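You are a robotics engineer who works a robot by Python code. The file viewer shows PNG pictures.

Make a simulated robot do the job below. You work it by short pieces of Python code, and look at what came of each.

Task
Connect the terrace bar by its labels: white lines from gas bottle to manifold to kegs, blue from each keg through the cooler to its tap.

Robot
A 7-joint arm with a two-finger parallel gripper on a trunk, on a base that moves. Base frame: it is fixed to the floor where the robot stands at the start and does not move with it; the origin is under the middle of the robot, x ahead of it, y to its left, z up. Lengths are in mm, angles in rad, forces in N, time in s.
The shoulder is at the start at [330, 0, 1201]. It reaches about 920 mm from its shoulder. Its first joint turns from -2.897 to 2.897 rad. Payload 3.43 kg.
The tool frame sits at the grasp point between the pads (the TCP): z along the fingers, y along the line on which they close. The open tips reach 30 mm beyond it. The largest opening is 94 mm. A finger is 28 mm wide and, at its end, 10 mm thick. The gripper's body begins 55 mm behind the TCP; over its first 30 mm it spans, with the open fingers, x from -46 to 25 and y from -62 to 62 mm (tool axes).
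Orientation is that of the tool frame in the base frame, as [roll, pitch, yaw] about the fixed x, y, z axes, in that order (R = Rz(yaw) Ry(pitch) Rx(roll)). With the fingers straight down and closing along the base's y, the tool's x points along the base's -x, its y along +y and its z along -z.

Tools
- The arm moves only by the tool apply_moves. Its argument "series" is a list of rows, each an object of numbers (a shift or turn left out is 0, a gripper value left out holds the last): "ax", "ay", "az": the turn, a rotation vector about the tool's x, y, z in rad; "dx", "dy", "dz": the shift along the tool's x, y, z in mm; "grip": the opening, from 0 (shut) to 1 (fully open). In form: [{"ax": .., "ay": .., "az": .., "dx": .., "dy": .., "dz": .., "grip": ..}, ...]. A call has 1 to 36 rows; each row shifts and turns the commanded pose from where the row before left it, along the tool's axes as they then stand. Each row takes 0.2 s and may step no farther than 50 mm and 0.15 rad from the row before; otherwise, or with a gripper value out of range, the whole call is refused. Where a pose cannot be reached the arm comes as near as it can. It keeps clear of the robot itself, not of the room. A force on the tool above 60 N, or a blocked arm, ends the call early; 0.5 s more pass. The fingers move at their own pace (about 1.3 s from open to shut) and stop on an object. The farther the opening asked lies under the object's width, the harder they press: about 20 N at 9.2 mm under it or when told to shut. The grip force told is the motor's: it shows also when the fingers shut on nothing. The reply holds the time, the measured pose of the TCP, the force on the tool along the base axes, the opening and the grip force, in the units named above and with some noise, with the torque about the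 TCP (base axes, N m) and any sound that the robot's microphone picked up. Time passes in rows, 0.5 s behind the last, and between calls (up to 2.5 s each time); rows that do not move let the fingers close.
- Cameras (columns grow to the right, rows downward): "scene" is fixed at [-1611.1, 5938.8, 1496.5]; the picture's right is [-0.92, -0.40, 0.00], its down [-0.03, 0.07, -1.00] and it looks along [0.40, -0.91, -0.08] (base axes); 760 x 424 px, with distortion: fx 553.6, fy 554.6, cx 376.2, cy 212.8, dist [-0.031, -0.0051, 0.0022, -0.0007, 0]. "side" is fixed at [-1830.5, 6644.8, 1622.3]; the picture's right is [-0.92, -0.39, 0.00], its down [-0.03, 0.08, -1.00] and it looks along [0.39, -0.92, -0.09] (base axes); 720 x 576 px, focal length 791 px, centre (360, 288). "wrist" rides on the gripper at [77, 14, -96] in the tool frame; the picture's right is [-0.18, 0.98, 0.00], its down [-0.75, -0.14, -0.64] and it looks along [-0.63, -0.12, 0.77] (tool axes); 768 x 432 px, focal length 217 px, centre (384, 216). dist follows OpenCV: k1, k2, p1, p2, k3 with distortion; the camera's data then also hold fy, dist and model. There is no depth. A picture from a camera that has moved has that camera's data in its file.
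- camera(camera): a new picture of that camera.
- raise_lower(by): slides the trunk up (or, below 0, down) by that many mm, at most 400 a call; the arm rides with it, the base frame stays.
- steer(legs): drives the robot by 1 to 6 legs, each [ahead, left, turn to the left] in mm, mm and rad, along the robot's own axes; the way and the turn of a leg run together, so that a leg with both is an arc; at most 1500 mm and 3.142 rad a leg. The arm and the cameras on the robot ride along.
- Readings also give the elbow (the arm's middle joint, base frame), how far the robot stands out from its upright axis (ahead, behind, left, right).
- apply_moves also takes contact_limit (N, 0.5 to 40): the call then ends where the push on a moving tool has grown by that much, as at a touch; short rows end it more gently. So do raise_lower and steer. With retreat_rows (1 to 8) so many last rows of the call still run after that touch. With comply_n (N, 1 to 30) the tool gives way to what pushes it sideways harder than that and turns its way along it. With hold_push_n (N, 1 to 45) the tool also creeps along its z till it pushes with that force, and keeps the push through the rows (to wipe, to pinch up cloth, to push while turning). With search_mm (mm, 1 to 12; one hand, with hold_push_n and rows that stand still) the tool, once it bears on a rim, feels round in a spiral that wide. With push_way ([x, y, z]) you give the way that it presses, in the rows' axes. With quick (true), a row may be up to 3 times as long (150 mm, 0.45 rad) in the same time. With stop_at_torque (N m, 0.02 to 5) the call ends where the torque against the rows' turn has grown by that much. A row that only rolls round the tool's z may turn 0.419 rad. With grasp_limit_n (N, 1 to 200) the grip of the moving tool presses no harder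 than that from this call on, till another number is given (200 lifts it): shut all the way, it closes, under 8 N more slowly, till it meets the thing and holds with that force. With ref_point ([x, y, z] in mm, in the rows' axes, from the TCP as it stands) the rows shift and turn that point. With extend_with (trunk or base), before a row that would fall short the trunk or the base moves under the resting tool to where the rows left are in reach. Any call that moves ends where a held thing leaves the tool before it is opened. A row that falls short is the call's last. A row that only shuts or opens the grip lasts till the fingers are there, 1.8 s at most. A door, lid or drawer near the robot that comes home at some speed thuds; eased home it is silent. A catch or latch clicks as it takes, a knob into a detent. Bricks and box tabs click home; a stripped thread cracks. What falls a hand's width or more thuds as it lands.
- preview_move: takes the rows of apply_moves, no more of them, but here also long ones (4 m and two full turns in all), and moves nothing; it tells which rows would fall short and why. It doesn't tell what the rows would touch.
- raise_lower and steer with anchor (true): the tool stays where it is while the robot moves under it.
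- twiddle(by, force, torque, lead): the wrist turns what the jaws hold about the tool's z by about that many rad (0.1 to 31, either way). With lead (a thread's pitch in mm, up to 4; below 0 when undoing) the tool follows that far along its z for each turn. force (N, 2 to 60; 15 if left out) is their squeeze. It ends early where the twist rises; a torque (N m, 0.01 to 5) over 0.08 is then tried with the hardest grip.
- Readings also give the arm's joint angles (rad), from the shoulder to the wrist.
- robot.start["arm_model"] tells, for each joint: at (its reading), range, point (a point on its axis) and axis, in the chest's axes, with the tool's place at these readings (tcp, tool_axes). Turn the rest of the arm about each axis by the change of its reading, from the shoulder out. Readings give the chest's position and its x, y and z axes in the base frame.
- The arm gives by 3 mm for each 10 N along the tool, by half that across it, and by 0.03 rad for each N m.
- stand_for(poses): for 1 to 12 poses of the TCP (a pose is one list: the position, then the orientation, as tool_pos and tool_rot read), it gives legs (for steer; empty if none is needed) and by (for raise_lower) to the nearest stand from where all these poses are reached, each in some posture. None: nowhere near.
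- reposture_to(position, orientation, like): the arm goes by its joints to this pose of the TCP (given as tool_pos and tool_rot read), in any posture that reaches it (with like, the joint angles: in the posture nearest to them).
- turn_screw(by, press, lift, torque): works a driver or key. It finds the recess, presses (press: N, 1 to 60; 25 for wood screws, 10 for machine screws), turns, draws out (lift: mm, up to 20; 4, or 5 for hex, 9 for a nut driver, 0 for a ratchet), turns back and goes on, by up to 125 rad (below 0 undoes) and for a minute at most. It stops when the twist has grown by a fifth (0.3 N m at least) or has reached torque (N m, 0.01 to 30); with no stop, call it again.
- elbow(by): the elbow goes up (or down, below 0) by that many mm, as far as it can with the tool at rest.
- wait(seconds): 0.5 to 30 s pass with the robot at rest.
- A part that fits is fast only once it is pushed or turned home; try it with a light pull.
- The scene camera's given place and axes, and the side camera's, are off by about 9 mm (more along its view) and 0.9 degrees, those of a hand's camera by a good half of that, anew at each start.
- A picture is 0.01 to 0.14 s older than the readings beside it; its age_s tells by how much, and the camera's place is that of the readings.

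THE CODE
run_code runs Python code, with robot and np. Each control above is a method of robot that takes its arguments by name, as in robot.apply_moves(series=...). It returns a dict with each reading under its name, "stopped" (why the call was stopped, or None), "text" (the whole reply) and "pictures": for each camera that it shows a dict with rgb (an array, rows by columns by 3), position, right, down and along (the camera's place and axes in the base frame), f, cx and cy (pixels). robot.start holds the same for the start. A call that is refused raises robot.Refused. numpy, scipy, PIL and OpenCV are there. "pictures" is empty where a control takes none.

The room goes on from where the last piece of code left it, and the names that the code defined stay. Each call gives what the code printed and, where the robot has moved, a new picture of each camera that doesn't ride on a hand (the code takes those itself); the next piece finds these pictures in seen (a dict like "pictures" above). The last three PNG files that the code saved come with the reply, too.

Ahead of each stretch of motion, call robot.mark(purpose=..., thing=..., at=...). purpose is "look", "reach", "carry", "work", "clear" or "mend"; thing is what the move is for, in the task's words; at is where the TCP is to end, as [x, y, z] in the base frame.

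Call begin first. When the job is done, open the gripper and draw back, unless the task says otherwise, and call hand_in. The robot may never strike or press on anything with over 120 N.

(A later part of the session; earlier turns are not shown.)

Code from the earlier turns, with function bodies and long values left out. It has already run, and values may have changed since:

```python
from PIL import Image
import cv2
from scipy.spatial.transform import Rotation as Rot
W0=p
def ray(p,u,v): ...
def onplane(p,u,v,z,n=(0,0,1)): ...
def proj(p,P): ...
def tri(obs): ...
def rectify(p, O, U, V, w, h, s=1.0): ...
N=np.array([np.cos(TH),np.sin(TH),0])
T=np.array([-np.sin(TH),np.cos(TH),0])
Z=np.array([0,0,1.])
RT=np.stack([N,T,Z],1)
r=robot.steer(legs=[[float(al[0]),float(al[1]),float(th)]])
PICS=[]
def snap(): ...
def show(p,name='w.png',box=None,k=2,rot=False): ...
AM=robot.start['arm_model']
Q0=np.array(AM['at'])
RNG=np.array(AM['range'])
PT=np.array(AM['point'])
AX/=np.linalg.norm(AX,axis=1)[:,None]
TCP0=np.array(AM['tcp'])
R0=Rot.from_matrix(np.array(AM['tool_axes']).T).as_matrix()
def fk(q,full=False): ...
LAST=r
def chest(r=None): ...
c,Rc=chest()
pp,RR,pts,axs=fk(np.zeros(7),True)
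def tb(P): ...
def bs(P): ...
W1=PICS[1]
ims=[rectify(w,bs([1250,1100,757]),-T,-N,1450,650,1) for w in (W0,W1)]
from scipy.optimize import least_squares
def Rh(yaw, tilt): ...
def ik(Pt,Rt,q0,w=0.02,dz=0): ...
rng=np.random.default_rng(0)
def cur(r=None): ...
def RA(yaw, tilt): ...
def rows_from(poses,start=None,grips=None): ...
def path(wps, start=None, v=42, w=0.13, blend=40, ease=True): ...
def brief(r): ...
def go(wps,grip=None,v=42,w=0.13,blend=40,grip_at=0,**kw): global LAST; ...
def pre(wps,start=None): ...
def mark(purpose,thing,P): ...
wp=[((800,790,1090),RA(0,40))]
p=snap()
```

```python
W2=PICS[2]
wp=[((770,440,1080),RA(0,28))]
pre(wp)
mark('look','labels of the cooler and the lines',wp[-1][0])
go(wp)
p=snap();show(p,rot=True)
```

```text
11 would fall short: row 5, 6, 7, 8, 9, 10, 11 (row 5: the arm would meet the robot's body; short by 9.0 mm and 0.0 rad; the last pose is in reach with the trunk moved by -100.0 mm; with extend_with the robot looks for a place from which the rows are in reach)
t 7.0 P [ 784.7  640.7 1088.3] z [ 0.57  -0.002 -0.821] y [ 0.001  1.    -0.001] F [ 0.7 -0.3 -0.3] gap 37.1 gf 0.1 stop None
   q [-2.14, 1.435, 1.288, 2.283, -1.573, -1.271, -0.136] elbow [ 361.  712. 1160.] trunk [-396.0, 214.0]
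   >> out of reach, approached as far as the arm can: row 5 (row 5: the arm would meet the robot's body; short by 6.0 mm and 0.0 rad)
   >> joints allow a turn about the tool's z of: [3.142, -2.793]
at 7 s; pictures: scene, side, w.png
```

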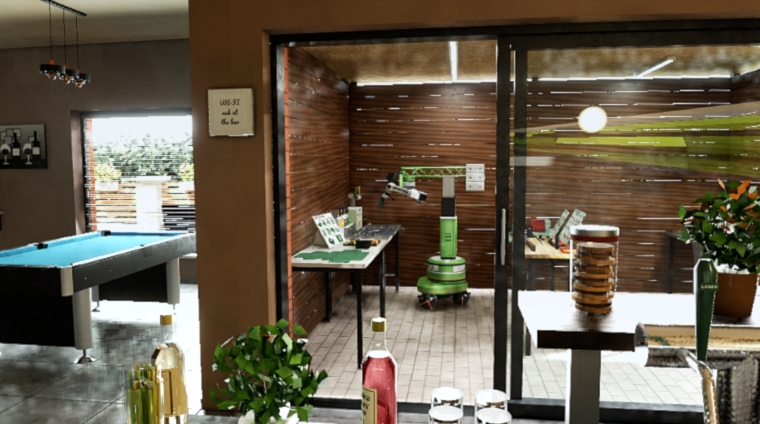

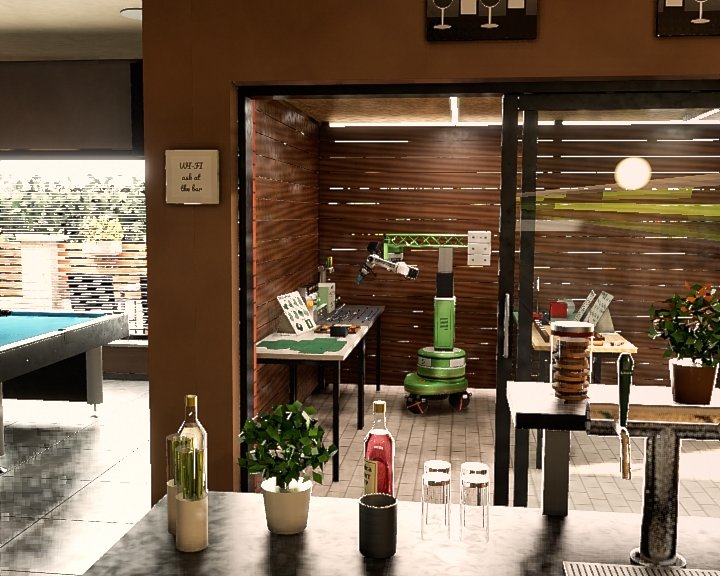

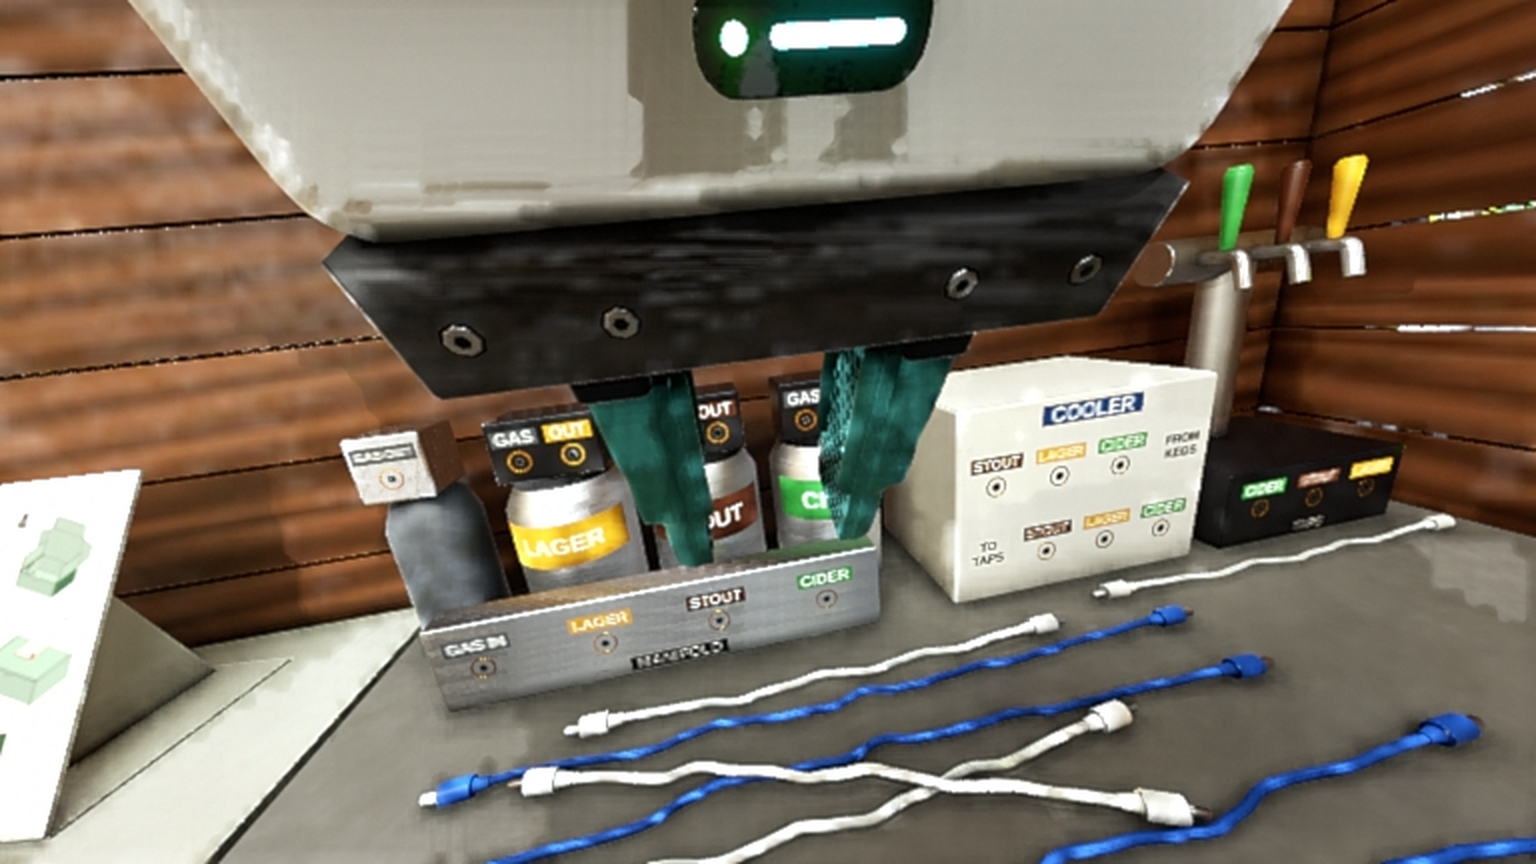

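```python
W3=PICS[3]
def un(u,v): return (1536-u)/2-0.5,(864-v)/2-0.5   # from the rotated 2x picture
obs={'bottle':((544,494),(392,479)),'kL_out':((717,468),(573,454)),'m_in':((639,688),(483,667)),'m_L':((759,662),(605,643)),'m_S':((872,637),(719,620)),'m_C':((978,615),(826,598)),
'kC_gas':((939,434),(806,419)),'cin_S':((1146,497),(996,487)),'cin_L':((1206,486),(1059,476)),'cin_C':((1265,474),(1120,465)),
'cout_S':((1194,564),(1046,550)),'cout_L':((1251,552),(1104,539)),'cout_C':((1306,541),(1160,528)),'t_C':((1404,519),(1260,508)),'t_S':((1457,508),(1314,497)),'t_L':((1506,497),(1365,487)),
'man_bl':((601,738),(447,711)),'man_br':((1030,639),(879,621)),'man_tl':((584,649),(421,629)),'man_tr':((1029,560),(877,545)),'cool_bl':((1107,620),(956,603)),'cool_br':((1336,568),(1190,554)),'cool_tl':((1106,421),(953,411)),'cool_tr':((1355,379),(1215,372))}
for k,(a,b) in obs.items():
    X,e=tri([(W2,*un(*a)),(W3,*un(*b))]);print(k,np.round(tb(X),1),e)
for a,b,c_ in [((1467,527),(639,688),(483,667)),((1342,553),(759,662),(605,643)),((1230,577),(872,637),(719,620))]:
    X,e=tri([(W0,a[0]/2-.5,a[1]/2-.5),(W2,*un(*b)),(W3,*un(*c_))]);print(np.round(tb(X),1),e)
ims=[rectify(w,bs([1100,1050,783]),-T,-N,1300,470,1) for w in (W3,W0,W1)]
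Image.fromarray(np.vstack(ims)).save('a.png')
```

```text
bottle [1133.1  983.1  998.2] [array([-0. , -0.1]), array([0. , 0.1])]
kL_out [1131.6  806.7  997.9] [array([-0. , -0.1]), array([0. , 0.1])]
m_in [1052.3  907.1  821.7] [array([-0. ,  0.1]), array([-0. , -0.1])]
m_L [1053.9  793.6  821. ] [array([0., 0.]), array([-0., -0.])]
m_S [1052.3  679.4  823.4] [array([-0., -0.]), array([-0., -0.])]
m_C [1051.4  566.3  824.7] [array([0.1, 0.4]), array([-0.1, -0.4])]
kC_gas [1133.6  553.4  998.4] [array([0.1, 0.4]), array([-0.1, -0.4])]
cin_S [1048.4  378.   920.6] [array([0.1, 0.3]), array([-0.1, -0.3])]
cin_L [1050.5  303.6  919.6] [array([0.2, 0.4]), array([-0.1, -0.4])]
cin_C [1049.   232.2  921.4] [array([0.1, 0.2]), array([-0.1, -0.3])]
cout_S [1050.9  311.8  831.8] [array([0.3, 0.4]), array([-0.2, -0.4])]
cout_L [1049.6  240.5  832.8] [array([0.3, 0.4]), array([-0.2, -0.4])]
cout_C [1049.6  167.8  832.7] [array([0.4, 0.5]), array([-0.2, -0.6])]
t_C [1046.5   37.3  836.6] [array([0.3, 0.4]), array([-0.2, -0.4])]
t_S [1046.2  -38.7  837.3] [array([0.5, 0.5]), array([-0.3, -0.6])]
t_L [1046.8 -114.4  837.5] [array([0.4, 0.4]), array([-0.3, -0.4])]
man_bl [1046.7  947.2  784.2] [array([-0. ,  0.5]), array([ 0.1, -0.5])]
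man_br [1048.1  510.6  786.3] [array([0.1, 0.2]), array([-0. , -0.2])]
man_tl [1051.2  946.4  874. ] [array([-0. ,  0.8]), array([ 0. , -0.8])]
man_tr [1053.3  507.1  874.1] [array([0.3, 0.7]), array([-0.2, -0.7])]
cool_bl [1046.   422.3  790.9] [array([0.2, 0.3]), array([-0.1, -0.3])]
cool_br [1049.7  120.2  789.7] [array([0.3, 0.4]), array([-0.2, -0.4])]
cool_tl [1048.1  427.  1008. ] [array([0.2, 0.6]), array([-0.1, -0.6])]
cool_tr [1043.6  138.3 1011.3] [array([0.1, 0.2]), array([-0. , -0.2])]
[1059.6  910.7  814.9] [array([0.5, 0.7]), array([ 0.7, -0.6]), array([-0.8, -0.4])]
[1059.   794.4  816.2] [array([0.4, 0.5]), array([ 0.5, -0.4]), array([-0.6, -0.3])]
[1059.3  678.2  817.6] [array([0.4, 0.1]), array([ 0.5, -0.3]), array([-0.8,  0. ])]
at 7 s; pictures: a.png
```

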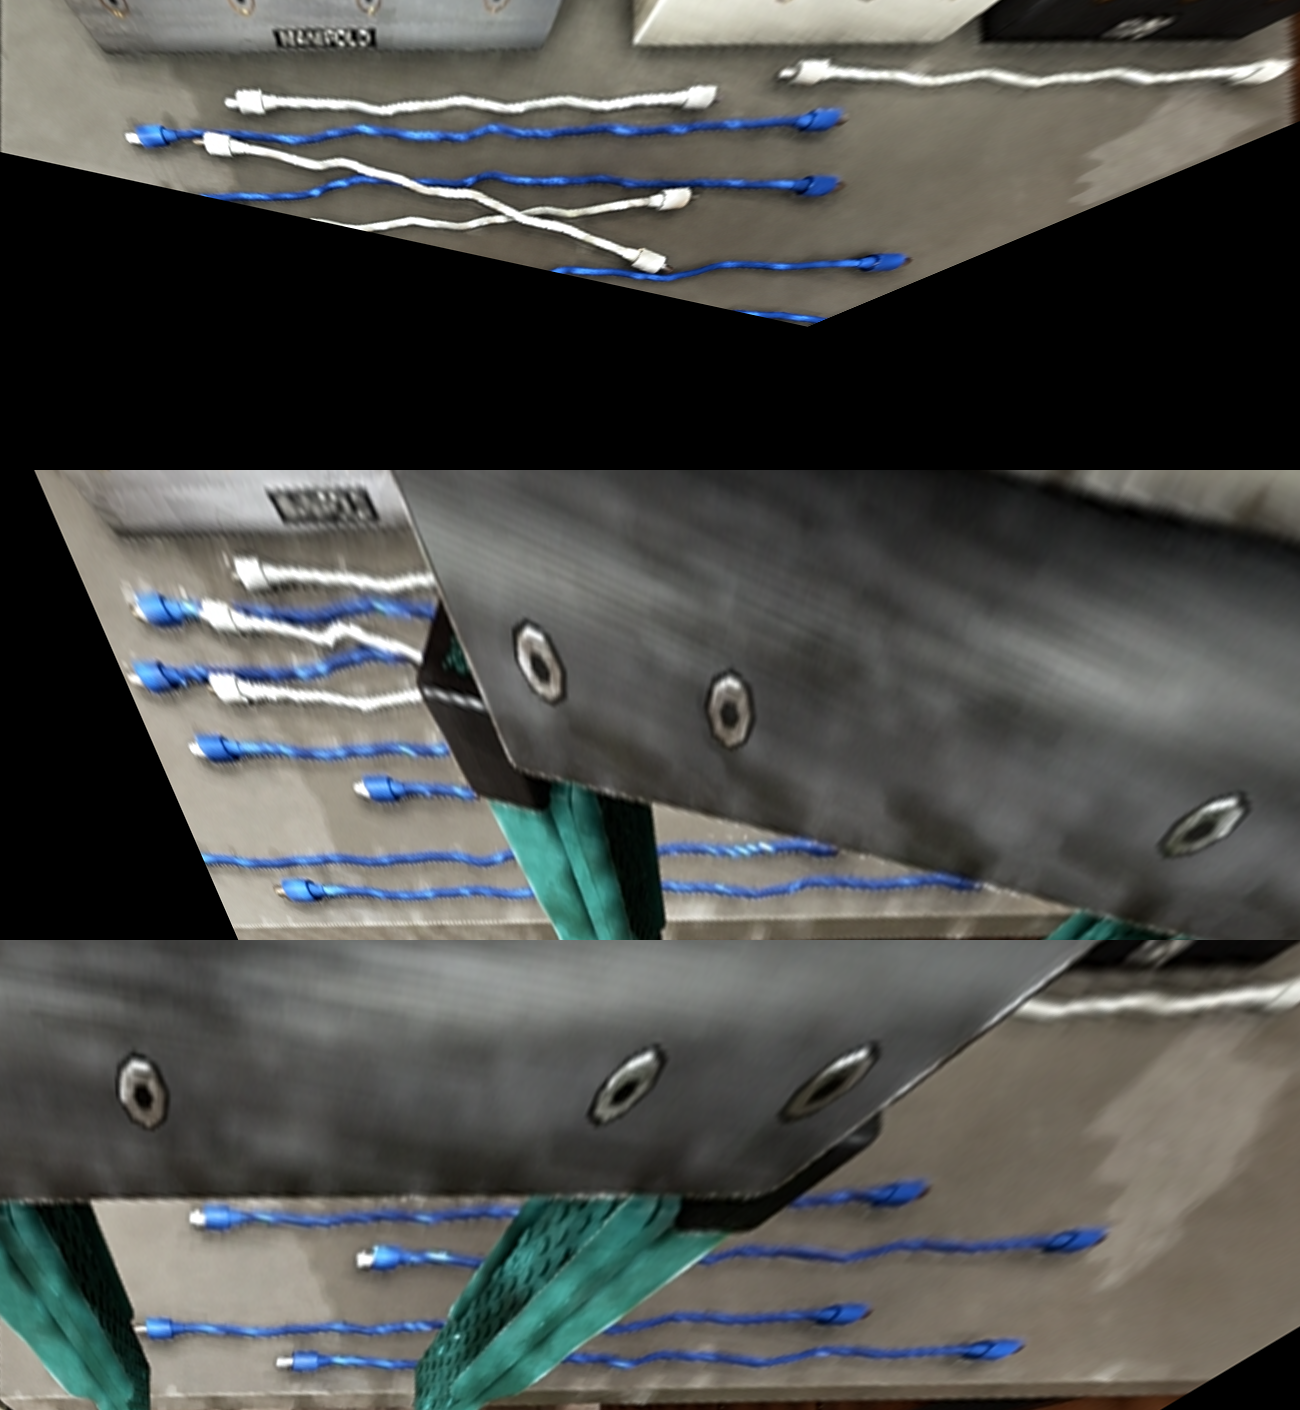

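```python
def crop(p,u,v,hw,hh,k):
    M=np.array([[1/k,0,u-hw+0.5/k],[0,1/k,v-hh+0.5/k]])
    return cv2.warpAffine(p['rgb'],M,(int(2*hw*k),int(2*hh*k)),flags=cv2.INTER_CUBIC|cv2.WARP_INVERSE_MAP)
a=[crop(W3,*un(*c_),45,25,8)[::-1,::-1] for c_ in [(480,785),(1170,790),(540,450),(1400,520)]]
b=[crop(W2,*un(*c_),45,25,8)[::-1,::-1] for c_ in [(690,800),(1440,820)]]
Image.fromarray(np.vstack([np.hstack(a[:2]),np.hstack(a[2:]),np.hstack(b)])).save('a.png')
a=crop(W3,384,200,230,90,3.3)[::-1,::-1]
Image.fromarray(a).save('b.png')
```

```text
at 7 s; pictures: a.png, b.png
```

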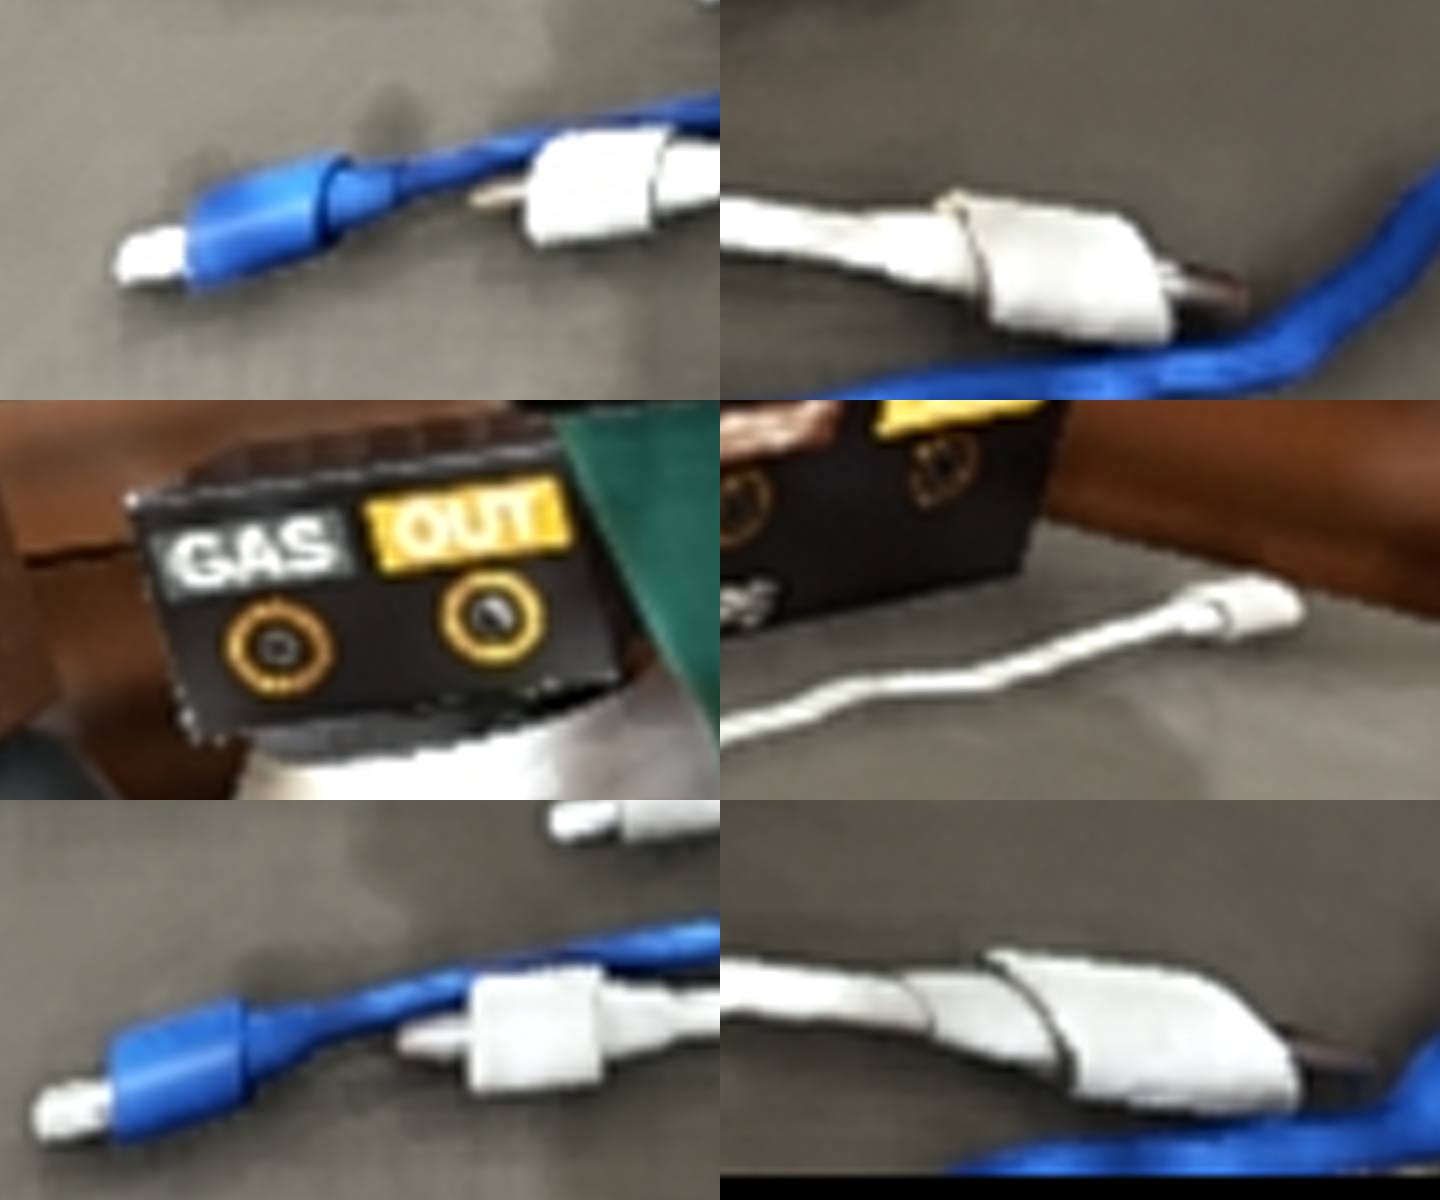

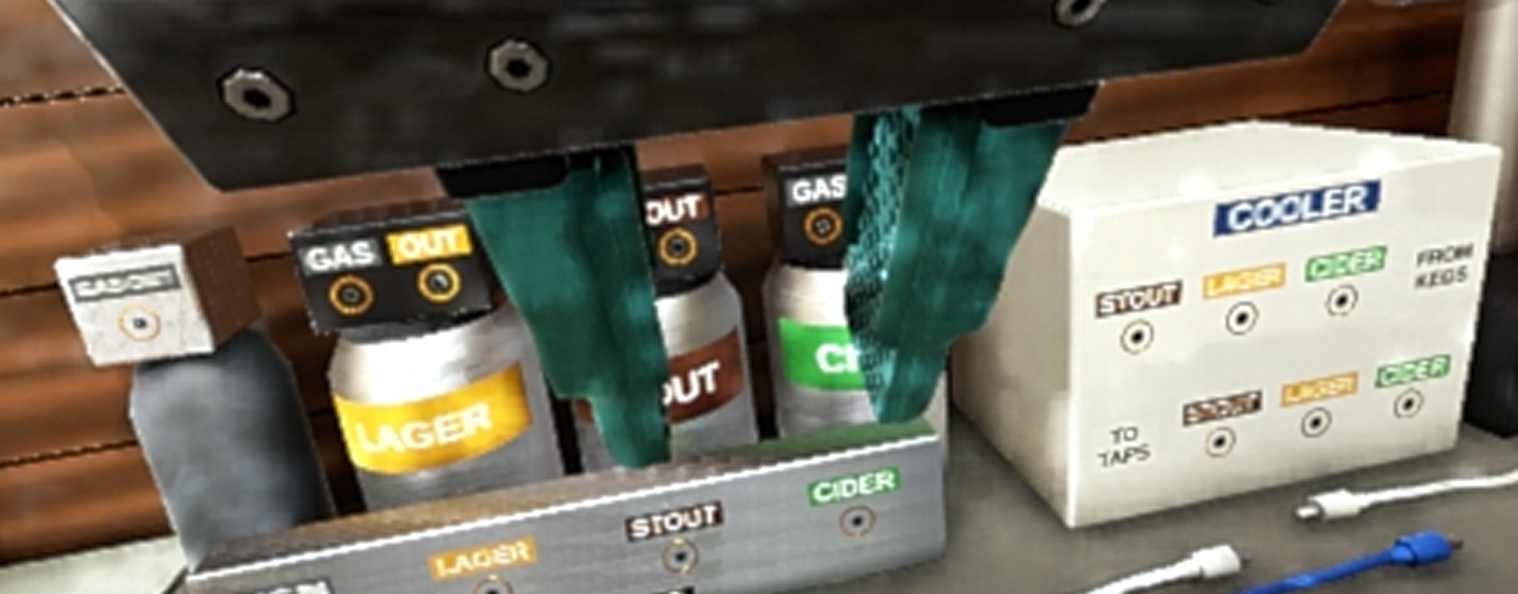

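```python
from PIL import ImageDraw
def gcrop(p,u0,v0,u1,v1,k,step=10,pts=None,gain=1.0,lines=None):
    M=np.array([[1/k,0,u0],[0,1/k,v0]])
    a=cv2.warpAffine(p['rgb'],M,(int((u1-u0)*k),int((v1-v0)*k)),flags=cv2.INTER_CUBIC|cv2.WARP_INVERSE_MAP)
    if gain!=1: a=(255*(a/255.)**(1/gain)).astype('u1')
    im=Image.fromarray(a);d=ImageDraw.Draw(im)
    if step:
        for u in range(int(np.ceil(u0/step))*step,int(u1),step):
            d.line([((u-u0)*k,0),((u-u0)*k,6)],fill='red');d.text(((u-u0)*k+2,6),str(u),fill='red')
            for v in range(int(np.ceil(v0/step))*step,int(v1),step): d.point([((u-u0)*k,(v-v0)*k)],fill='red')
        for v in range(int(np.ceil(v0/step))*step,int(v1),step):
            d.line([(0,(v-v0)*k),(6,(v-v0)*k)],fill='red');d.text((8,(v-v0)*k-5),str(v),fill='red')
    if pts is not None:
        for u,v in pts:
            x,y=(u-u0)*k,(v-v0)*k;d.line([(x-5,y),(x+5,y)],fill='magenta');d.line([(x,y-5),(x,y+5)],fill='magenta')
    if lines is not None:
        for L in lines: d.line([((u-u0)*k,(v-v0)*k) for u,v in L],fill='magenta')
    return np.array(im)
a=np.hstack([gcrop(W1,250,130,340,260,8,gain=1.3),gcrop(W1,440,130,530,260,8,gain=1.3)])
Image.fromarray(a).save('a.png')
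Image.fromarray(gcrop(W2,300,130,480,260,8,gain=1.6)).save('b.png')
Ptool,Rtool=cur()
print(Rtool.T@(tb(W3['position'])-Ptool),[Rtool.T@tb(W3[k]) for k in ('right','down','along')])
```

```text
[ 76.223  16.453 -94.233] [array([-0.184,  0.983, -0.   ]), array([-0.752, -0.141, -0.644]), array([-0.633, -0.118,  0.765])]
at 7 s; pictures: a.png, b.png
```

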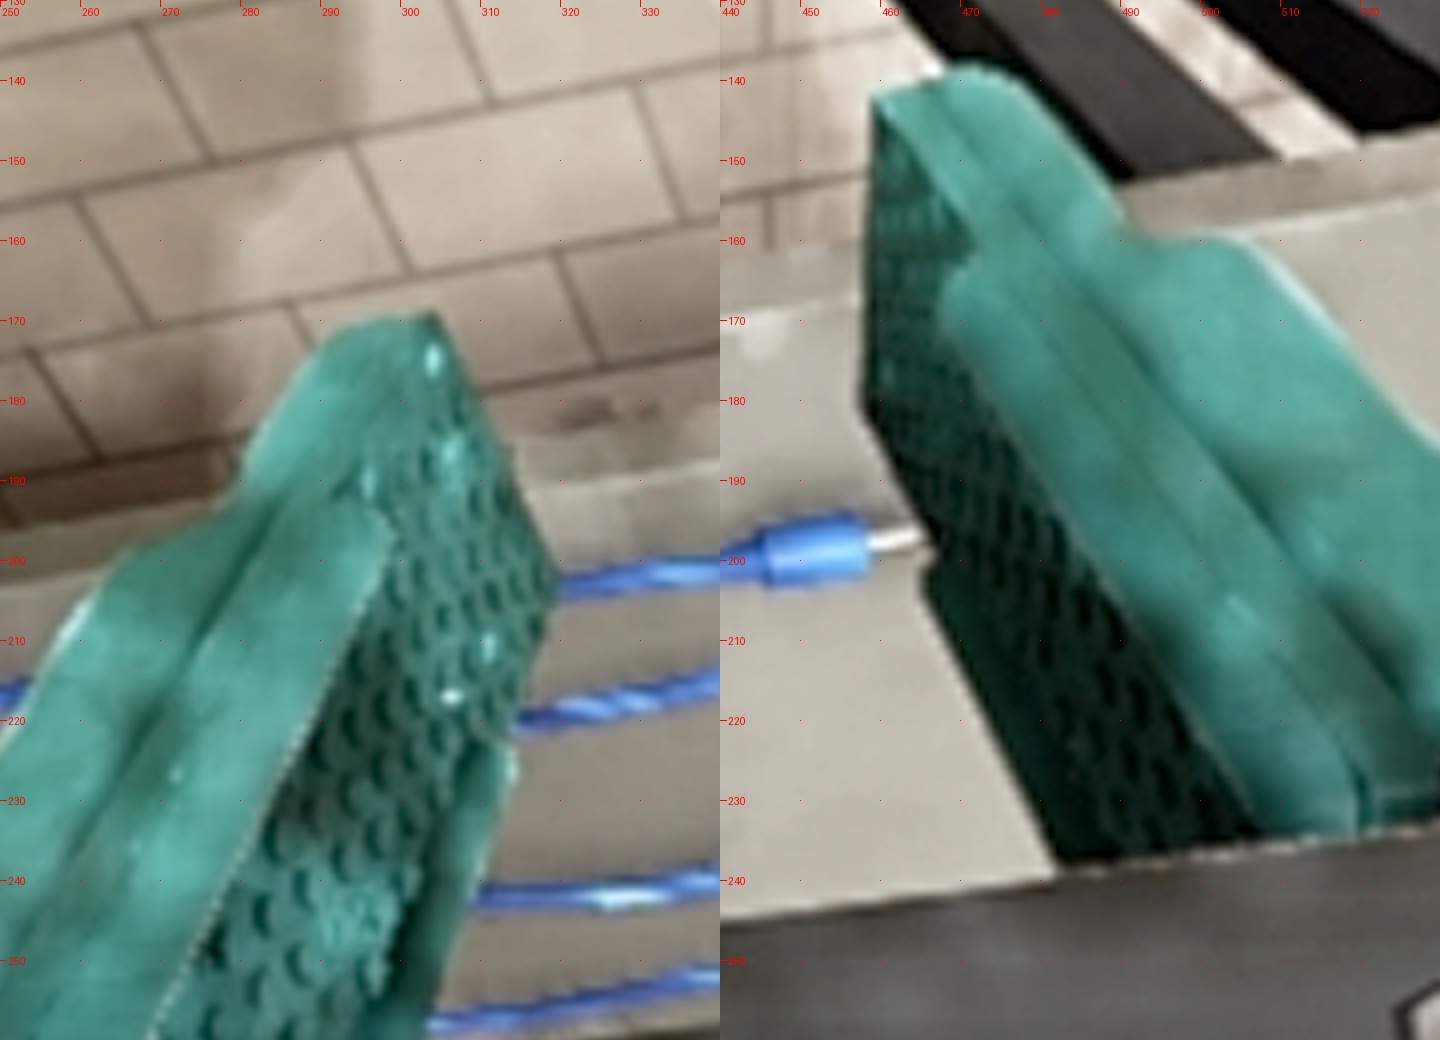

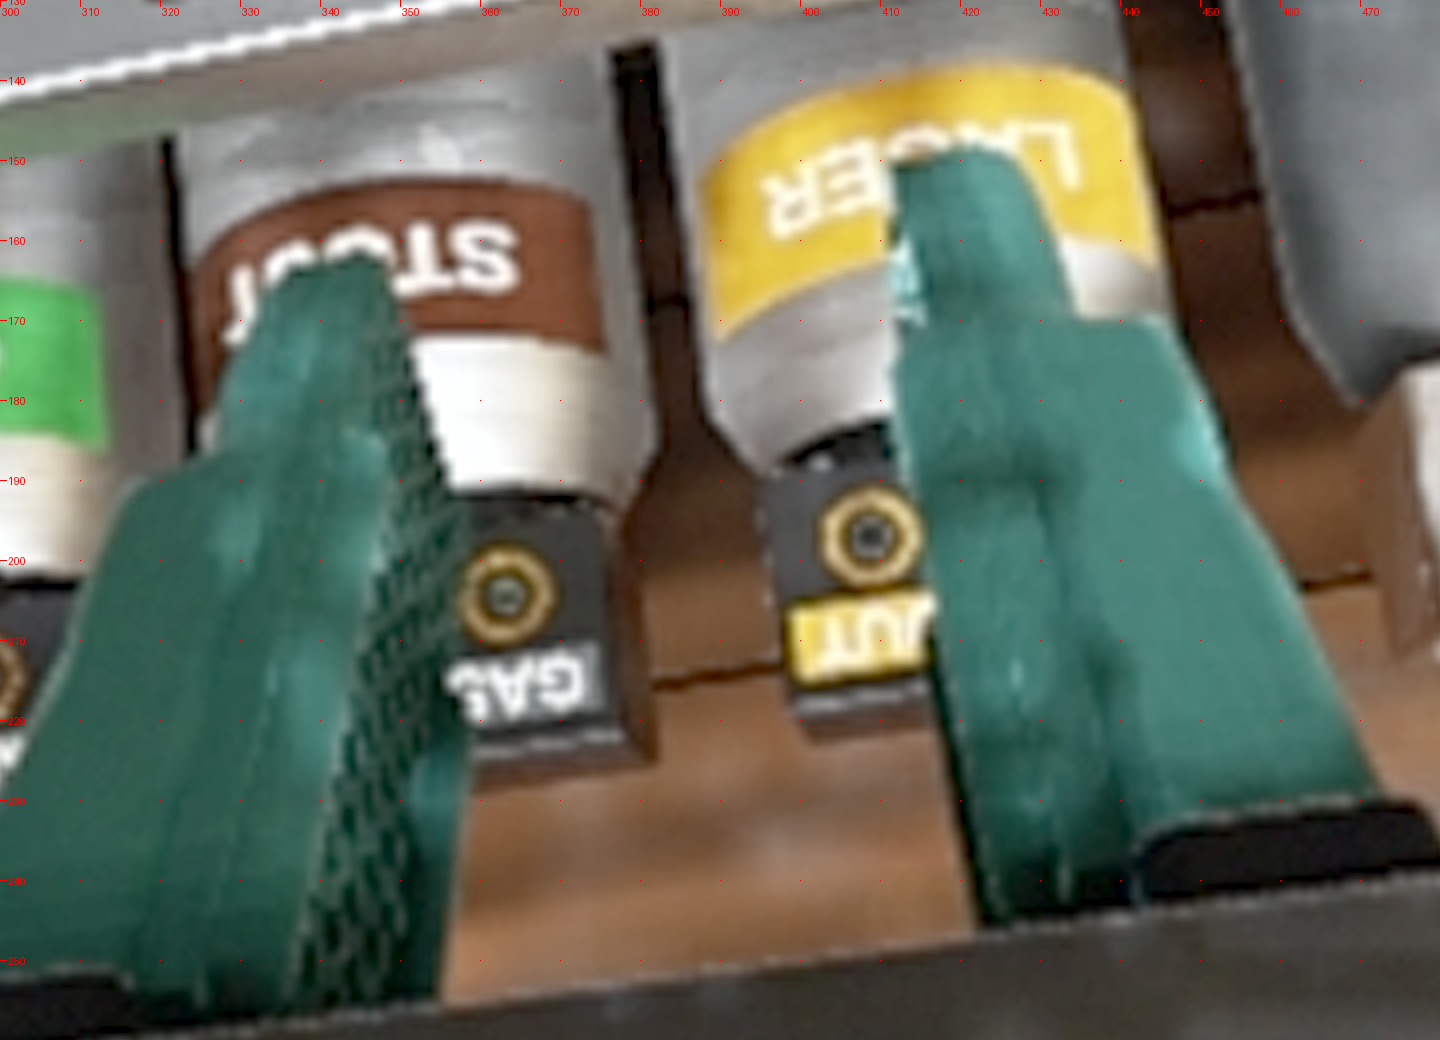

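```python
rr=robot.camera(camera='wrist');print(rr.keys())
CN=np.array([77,14,-96.]);RN=np.array([[-0.184,0.983,0],[-0.752,-0.141,-0.644],[-0.633,-0.118,0.765]]).T
RN=Rot.from_matrix(RN).as_matrix()
def camR(p): return RT.T@np.stack([p['right'],p['down'],p['along']],1)
def toolpose(p):
    R=Rot.from_matrix(camR(p)).as_matrix()@RN.T
    return tb(p['position'])-R@CN,R
for w in PICS+[rr['pictures']['wrist']]: print(toolpose(w)[0],toolpose(w)[1][:,2],toolpose(w)[1][:,1])
F0=217.4
def pcam(Xc): 
    Xc=np.atleast_2d(Xc);return np.stack([384+F0*Xc[:,0]/Xc[:,2],216+F0*Xc[:,1]/Xc[:,2]],1)
def ptool(X,cal):
    Rc_=RN@Rot.from_rotvec(cal[3:6]).as_matrix()
    return pcam((np.atleast_2d(X)-(CN+cal[:3]))@Rc_)
fo=[((1,-47),(304.3,169)),((-1,-47),(320,203)),((1,47),(459,142)),((-1,47),(457.3,181)),((1,-18.55),(347.3,161.5)),((1,18.55),(411.3,150.8))]
def res(x):
    cal=x[:6];o=[]
    for (s,y),uv in fo: o+=list(ptool([s*x[6],y+np.sign(y)*x[7],30],cal)[0]-0.5-uv)
    o+=list(cal[:3]/4)+list(cal[3:]/0.008)+[x[7]/0.5]
    return np.array(o)
s=least_squares(res,np.r_[np.zeros(6),14,0]);print(s.x,res(s.x))
```

```text
dict_keys(['stopped', 'text', 'taken', 'pictures'])
[ 415.326  315.86  1035.051] [-0.002  0.    -1.   ] [ 0.25   0.968 -0.   ]
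[ 522.363  792.204 1033.594] [-0.004  0.    -1.   ] [-0.001  1.     0.   ]
[ 800.409  790.459 1090.326] [ 0.64  -0.    -0.769] [0.003 1.    0.002]
[ 786.353  643.161 1087.234] [ 0.57  -0.002 -0.822] [ 0.002  1.    -0.001]
[ 786.353  643.161 1087.234] [ 0.57  -0.002 -0.822] [ 0.002  1.    -0.001]
[-7.361 -0.754  2.3   -0.003  0.002  0.    13.439  0.676] [ 0.152  0.206  0.123 -0.267  0.098 -0.007  0.232  0.368  0.609  0.059 -1.122 -0.199 -1.84  -0.189  0.575 -0.38   0.281  0.03   1.352]
at 7 s; pictures: none, as the robot has not moved
```

```python
from scipy import ndimage as ndi
from scipy.optimize import minimize
CAL=np.array(s.x[:6])
def cam(p,cal=None):
    # calibrated camera in the table frame; pixel centres at integers
    cal=CAL if cal is None else cal
    P,R=toolpose(p);Rc_=R@RN@Rot.from_rotvec(cal[3:6]).as_matrix()
    return dict(rgb=p['rgb'],position=P+R@(CN+cal[:3]),right=Rc_[:,0],down=Rc_[:,1],along=Rc_[:,2],f=F0,cx=383.5,cy=215.5)
def sample(c,P,ch=None):
    uv,z=proj(c,P);img=c['rgb'].astype('f4')
    return np.stack([ndi.map_coordinates(img[...,k],[uv[...,1],uv[...,0]],order=1) for k in range(3)],-1)
def ringfit(c,X,rad=4,r0=6.5,r1=13.5,mask=None):
    rs=np.arange(r0,r1,0.5);an=np.linspace(0,2*np.pi,48,endpoint=False)
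    if mask is not None: an=an[mask(an)]
    off=np.stack([np.zeros((len(rs),len(an))),rs[:,None]*np.cos(an),rs[:,None]*np.sin(an)],-1)
    def cost(d):
        v=sample(c,X+off+[0,d[0],d[1]]);v=v-v.mean(0,keepdims=True)
        m=v.mean(1,keepdims=True)
        return -(m**2).mean()
    best=min(((cost((a,b)),a,b) for a in np.arange(-rad,rad+.1,1) for b in np.arange(-rad,rad+.1,1)))
    o=minimize(cost,best[1:],method='Nelder-Mead',options=dict(xatol=.02,fatol=1e-3,initial_simplex=np.array(best[1:])+np.array([[0,0],[.5,0],[0,.5]])))
    return X+[0,o.x[0],o.x[1]],-o.fun
OBS=[]  # (picture index, port, uv)
man={2:{k:v[0] for k,v in obs.items() if 'bl' not in k and 'br' not in k and 'tl' not in k and 'tr' not in k},3:{k:v[1] for k,v in obs.items() if 'bl' not in k and 'br' not in k and 'tl' not in k and 'tr' not in k}}
man[2].update(kS_gas=(809,454),kC_out=(983,426));man[3].update(kL_gas=(519,461),kS_out=(718,432))
tiles=[]
def nport(k): return 1135 if k[0] in 'bk' else 1055
for i in (0,2,3):
    c=cam(PICS[i])
    d=man.get(i,dict(m_in=(1467,527),m_L=(1342,553),m_S=(1230,577),kS_gas=(1382,757),kL_out=(1510,743)))
    for k,uv in d.items():
        uv=un(*uv) if i else (uv[0]/2-.5,uv[1]/2-.5)
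        X=onplane(c,*uv,nport(k),(1,0,0));X2,q_=ringfit(c,X)
        OBS.append((i,k,proj(c,X2)[0]))
        tiles.append(rectify(c,X2+[0,20,20],[0,-1,0],[0,0,-1],160,160,0.25));cv2.circle(tiles[-1],(80,80),56,(255,0,255),1)
        print(i,k,np.round(X2,1),np.round(X2-X,1),round(q_))
while len(tiles)%9: tiles.append(tiles[0]*0)
Image.fromarray(np.vstack([np.hstack(tiles[i:i+9]) for i in range(0,len(tiles),9)])).save('a.png')
```

```text
0 m_in [1055.   900.2  820.9] [0.  0.  0.9] 88
0 m_L [1055.   789.1  826.6] [0.  3.2 5. ] 138
0 m_S [1055.   666.7  823. ] [ 0.  -3.9 -1.1] 131
0 kS_gas [1135.   701.2  999. ] [ 0.   1.7 -0.6] 1272
0 kL_out [1135.   801.4  997.9] [ 0.   1.4 -0. ] 1285
2 kL_out [1135.   807.3 1004.2] [ 0.  -0.3 -0.7] 684
2 m_in [1055.   906.   829.5] [ 0.  -0.3 -1.5] 82
2 m_L [1055.   793.5  830.4] [ 0.  -1.  -1.5] 72
2 m_S [1055.   681.2  831.1] [ 0.  -0.9 -2.1] 65
2 m_C [1055.   574.5  829.5] [ 0.   4.4 -3.5] 80
2 kC_gas [1135.   556.6 1005. ] [ 0.  -1.3  0.3] 118
2 cin_S [1055.   381.   925.8] [ 0.  -0.1 -0.5] 383
2 cin_L [1055.   308.6  926.1] [ 0.  -1.4 -0.2] 384
2 cin_C [1055.   241.3  925.9] [ 0.   3.8 -1.7] 235
2 cout_S [1055.   317.8  838.7] [ 0.  -1.  -1.2] 249
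2 cout_L [1055.   250.2  836.7] [ 0.   3.5 -3.4] 193
2 cout_C [1055.   173.9  839.5] [ 0.  -0.7 -0.1] 162
2 t_C [1055.    39.5  841. ] [ 0.  -0.2 -0.7] 46
2 t_S [1055.   -37.3  840.9] [ 0.  -0.1 -0.8] 32
2 t_L [1055.  -117.7  849.7] [ 0.  -7.1  6.9] 219
2 kS_gas [1135.   708.2 1004.7] [ 0.   0.3 -0.1] 278
2 kC_out [1135.   504.4 1005.7] [ 0.  -0.2 -0.4] 152
3 kL_out [1135.   806.1 1003.8] [ 0.  -0.1 -0.1] 1052
3 m_in [1055.   898.6  827.8] [ 0.  -5.6 -3.2] 113
3 m_L [1055.   796.7  834. ] [0.  4.9 2.5] 85
3 m_S [1055.   685.   833.3] [0.  5.1 0.5] 93
3 m_C [1055.   571.8  836.7] [0.  3.3 2.3] 74
3 kC_gas [1135.   556.1 1005.1] [ 0.   0.1 -1.1] 358
3 cin_S [1055.   385.5  927.6] [0.  4.7 0.5] 322
3 cin_L [1055.   308.3  927.3] [ 0.  -0.7 -0.2] 455
3 cin_C [1055.   232.   930.1] [ 0.  -4.9  1.8] 310
3 cout_S [1055.  313.  843.] [ 0.  -5.   1.3] 262
3 cout_L [1055.   245.7  841.3] [ 0.  -0.8 -0.3] 256
3 cout_C [1055.   179.4  841.3] [ 0.   4.3 -0.8] 228
3 t_C [1055.    41.3  843.3] [ 0.  -0.1 -0.2] 59
3 t_S [1055.   -34.5  843.9] [ 0.  -0.3 -0.6] 44
3 t_L [1055.  -123.   852.3] [  0.  -14.7   7.4] 269
3 kL_gas [1135.   859.2 1003.4] [ 0.  -0.5 -1.2] 716
3 kS_out [1135.   654.4 1004.7] [ 0.   0.3 -0.8] 544
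at 7 s; pictures: a.png
```

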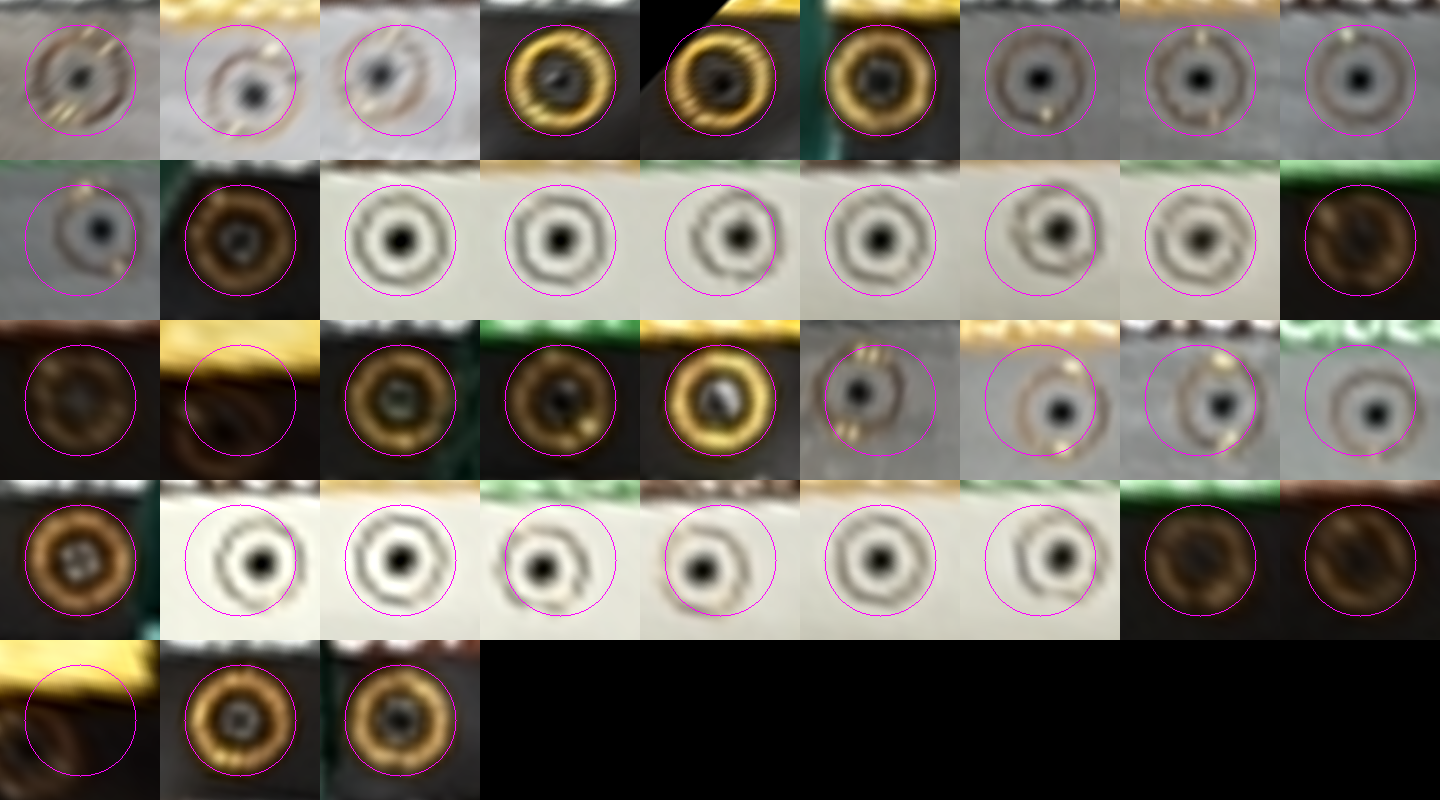

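```python
def portfit(c,X,k,rad=2,mask=None):
    if k[0] in 'mcb': return ringfit(c,X,rad,0.5,13.5,mask)
    return ringfit(c,X,rad,6,13,mask)
man[2]['bottle']=(544,494);man[3]['bottle']=(392,479)
OBS=[];tiles=[]
for i in (0,2,3):
    c=cam(PICS[i])
    d=man.get(i,dict(m_in=(1467,527),m_L=(1342,553),m_S=(1230,577),kS_gas=(1382,757),kL_out=(1510,743)))
    for k,uv in d.items():
        uv=un(*uv) if i else (uv[0]/2-.5,uv[1]/2-.5)
        X=onplane(c,*uv,nport(k),(1,0,0));X2,q_=portfit(c,X,k)
        if np.linalg.norm(X2-X)>3.5: print('skip',i,k,X2-X);X2=X+[0,-.3,-.6]
        OBS.append((i,k,proj(c,X2)[0]))
        tiles.append(rectify(c,X2+[0,20,20],[0,-1,0],[0,0,-1],160,160,0.25));cv2.circle(tiles[-1],(80,80),56,(255,0,255),1)
while len(tiles)%9: tiles.append(tiles[0]*0)
Image.fromarray(np.vstack([np.hstack(tiles[i:i+9]) for i in range(0,len(tiles),9)])).save('a.png')
GRP={'bottle':'b','k':'k','m':'m','cin':'ci','cout':'co','t':'t'}
def grp(k): return 'b' if k=='bottle' else 'k' if k[0]=='k' else 'ci' if k[:3]=='cin' else 'co' if k[:4]=='cout' else k[0]
def bundle(extra=None,verbose=True):
    global CAL,PORT,YAW
    names=sorted({k for _,k,_ in OBS});ids=sorted({i for i,_,_ in OBS});gs=['b','k','m','ci','co','t']
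    X0={}
    for k in names:
        i,_,uv=[o for o in OBS if o[1]==k][0];X0[k]=onplane(cam(PICS[i]),*uv,nport(k),(1,0,0))
    base={i:toolpose(PICS[i]) for i in ids}
    def unpack(x):
        cal=x[:6];yaw=x[8];gn=dict(zip(gs,x[9:15]));gz=dict(zip(gs,x[15:21]));gn['co']=gn['ci']
        ts=x[21:21+len(names)];dp=x[21+len(names):].reshape(-1,6)
        return cal,yaw,{k:np.array([gn[grp(k)]-yaw*(t-400),t,gz[grp(k)]]) for k,t in zip(names,ts)},dict(zip(ids,dp))
    def res(x):
        cal,yaw,PP,dp=unpack(x);o=[];Rc_=RN@Rot.from_rotvec(cal[3:6]).as_matrix();cs={}
        for i in ids:
            P,R=base[i];R=R@Rot.from_rotvec(dp[i][3:]).as_matrix();cs[i]=(P+dp[i][:3]+R@(CN+cal[:3]),R@Rc_)
        for i,k,uv in OBS: o+=list((pcam((PP[k]-cs[i][0])@cs[i][1])[0]-0.5-uv)/0.3)
        for (s_,y),uv in fo: o+=list((ptool([s_*x[6],y+np.sign(y)*x[7],30],cal)[0]-0.5-uv)/0.8)
        o+=list(cal[:3]/5)+list(cal[3:]/0.008)+[x[7]/0.7,(x[6]-13.7)/.5,(x[13]-1055)/100]
        for i in ids: o+=list(dp[i][:3]/0.5)+list(dp[i][3:]/0.001)
        if extra: o+=list(extra(PP,cal))
        return np.array(o)
    x0=np.r_[CAL,13.7,0,0,[1135,1135,1055,1055,1055,1055],[1004,1004,830,926,840,840],[X0[k][1] for k in names],np.zeros(6*len(ids))]
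    s=least_squares(res,x0,loss='soft_l1',x_scale='jac')
    cal,YAW,PORT,dp=unpack(s.x);CAL=cal
    sd=np.sqrt(np.diag(np.linalg.pinv(s.jac.T@s.jac)))
    if verbose:
        print('cal',np.round(cal,4),'sd',np.round(sd[:6],4),'yaw',YAW,'rms',np.sqrt(np.mean(s.fun[:2*len(OBS)]**2))*0.3,'sd n',sd[9:15],'sd z',sd[15:21])
        for k in names: print(k,np.round(PORT[k],1))
    return s,dp
s_,dp=bundle();print(dp)
```

```text
skip 2 t_L [  0.    -13.341   7.464]
cal [-6.422 -2.08   0.364 -0.001  0.012  0.001] sd [0.879 0.418 1.697 0.005 0.002 0.002] yaw 0.016979745651082387 rms 0.06689477524620388 sd n [  4.28    2.904   3.035   3.705 100.      5.577] sd z [1.914 1.973 1.992 2.457 3.096 4.477]
bottle [1139.3  988.8 1003.6]
cin_C [1067.7  226.3  921.3]
cin_L [1066.5  300.8  921.3]
cin_S [1065.2  375.3  921.3]
cout_C [1068.8  161.5  831.9]
cout_L [1067.6  236.   831.9]
cout_S [1066.3  310.5  831.9]
kC_gas [1143.9  556.4 1003. ]
kC_out [1144.8  502.6 1003. ]
kL_gas [1138.6  865.1 1003. ]
kL_out [1139.5  811.3 1003. ]
kS_gas [1141.2  710.6 1003. ]
kS_out [1142.1  657.  1003. ]
m_C [1063.8  567.7  825.5]
m_L [1060.   796.9  825.5]
m_S [1061.9  682.4  825.5]
m_in [1058.   911.6  825.5]
t_C [1070.2   24.3  832.7]
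t_L [1072.9 -133.1  832.7]
t_S [1071.5  -55.2  832.7]
{0: array([ 0.031,  0.113, -0.009,  0.   ,  0.   , -0.   ]), 2: array([ 0.104,  0.352, -0.042, -0.   , -0.   , -0.001]), 3: array([-0.137, -0.659,  0.051,  0.   ,  0.   ,  0.001])}
at 7 s; pictures: a.png
```

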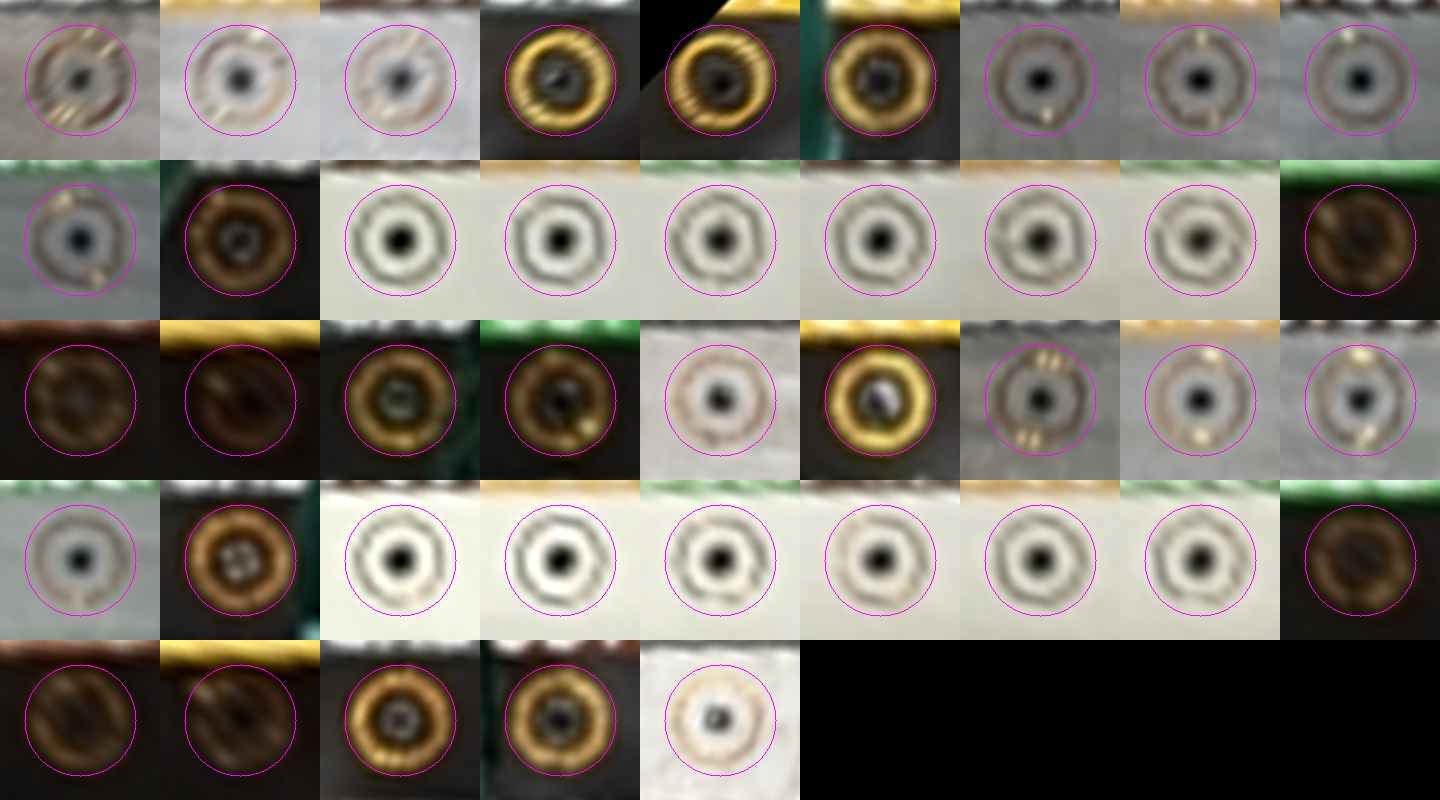

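```python
def topmap(p,n0,n1,t0,t1,z,k=1.0,step=50,pts=None,gain=1.0):
    # top view: up = +n, left = +t
    c=cam(p);a=rectify(c,[n1,t1,z],[0,-1,0],[-1,0,0],int((t1-t0)*k),int((n1-n0)*k),1/k)
    if gain!=1: a=(255*(a/255.)**(1/gain)).astype('u1')
    im=Image.fromarray(a);d=ImageDraw.Draw(im)
    for t in range(int(np.ceil(t0/step))*step,int(t1)+1,step):
        d.text(((t1-t)*k+2,2),str(t),fill='red');d.line([((t1-t)*k,0),((t1-t)*k,5)],fill='red')
        for n in range(int(np.ceil(n0/step))*step,int(n1)+1,step):
            x,y=(t1-t)*k,(n1-n)*k;d.line([(x-1,y),(x+1,y)],fill='red');d.line([(x,y-1),(x,y+1)],fill='red')
    for n in range(int(np.ceil(n0/step))*step,int(n1)+1,step): d.text((2,(n1-n)*k-5),str(n),fill='red')
    if pts is not None:
        for P in pts:
            u,v=proj(c,P)[0];Q=onplane(c,u,v,z);x,y=(t1-Q[1])*k,(n1-Q[0])*k
            d.line([(x-4,y),(x+4,y)],fill='magenta');d.line([(x,y-4),(x,y+4)],fill='magenta')
    return np.array(im)
for k in ['man_bl','man_br','man_tl','man_tr','cool_bl','cool_br','cool_tl','cool_tr']:
    a,b=obs[k];n=(1063 if k[0]=='m' else 1067)
    X=onplane(cam(W3),*un(*b),n,(1,0,0));n=(PORT['m_C'] if k[0]=='m' else PORT['cin_S']);n=n[0]-YAW*(X[1]-n[1])
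    print(k,onplane(cam(W2),*un(*a),n,(1,0,0)),onplane(cam(W3),*un(*b),n,(1,0,0)))
for uv in [(1219,548),(1385,516),(1403,445),(1228,481)]: print(onplane(cam(W3),*un(*uv),1072,(1,0,0)))
ims=[topmap(w,n0,n1,-330,1000,789,1.1) for w,n0,n1 in ((W3,780,1100),(W2,800,1100),(W0,650,1050),(W1,650,850))]
Image.fromarray(np.vstack(ims)).save('a.png')
```

```text
man_bl [1057.167  953.607  783.857] [1057.167  956.528  785.379]
man_br [1064.781  508.949  784.747] [1064.781  512.017  784.394]
man_tl [1057.246  950.948  877.539] [1057.246  952.002  879.978]
man_tr [1064.812  508.691  876.063] [1064.812  510.216  878.553]
cool_bl [1064.455  417.891  788.112] [1064.455  421.415  788.43 ]
cool_br [1069.56   113.018  787.833] [1069.56   115.718  788.424]
cool_tl [1064.374  423.644 1009.736] [1064.374  426.201 1011.59 ]
cool_tr [1069.436  119.128 1011.364] [1069.436  123.26  1011.219]
[1072.      71.906  786.83 ]
[1072.    -174.087  786.218]
[1072.    -169.283  883.446]
[1072.      76.998  876.44 ]
at 7 s; pictures: a.png
```

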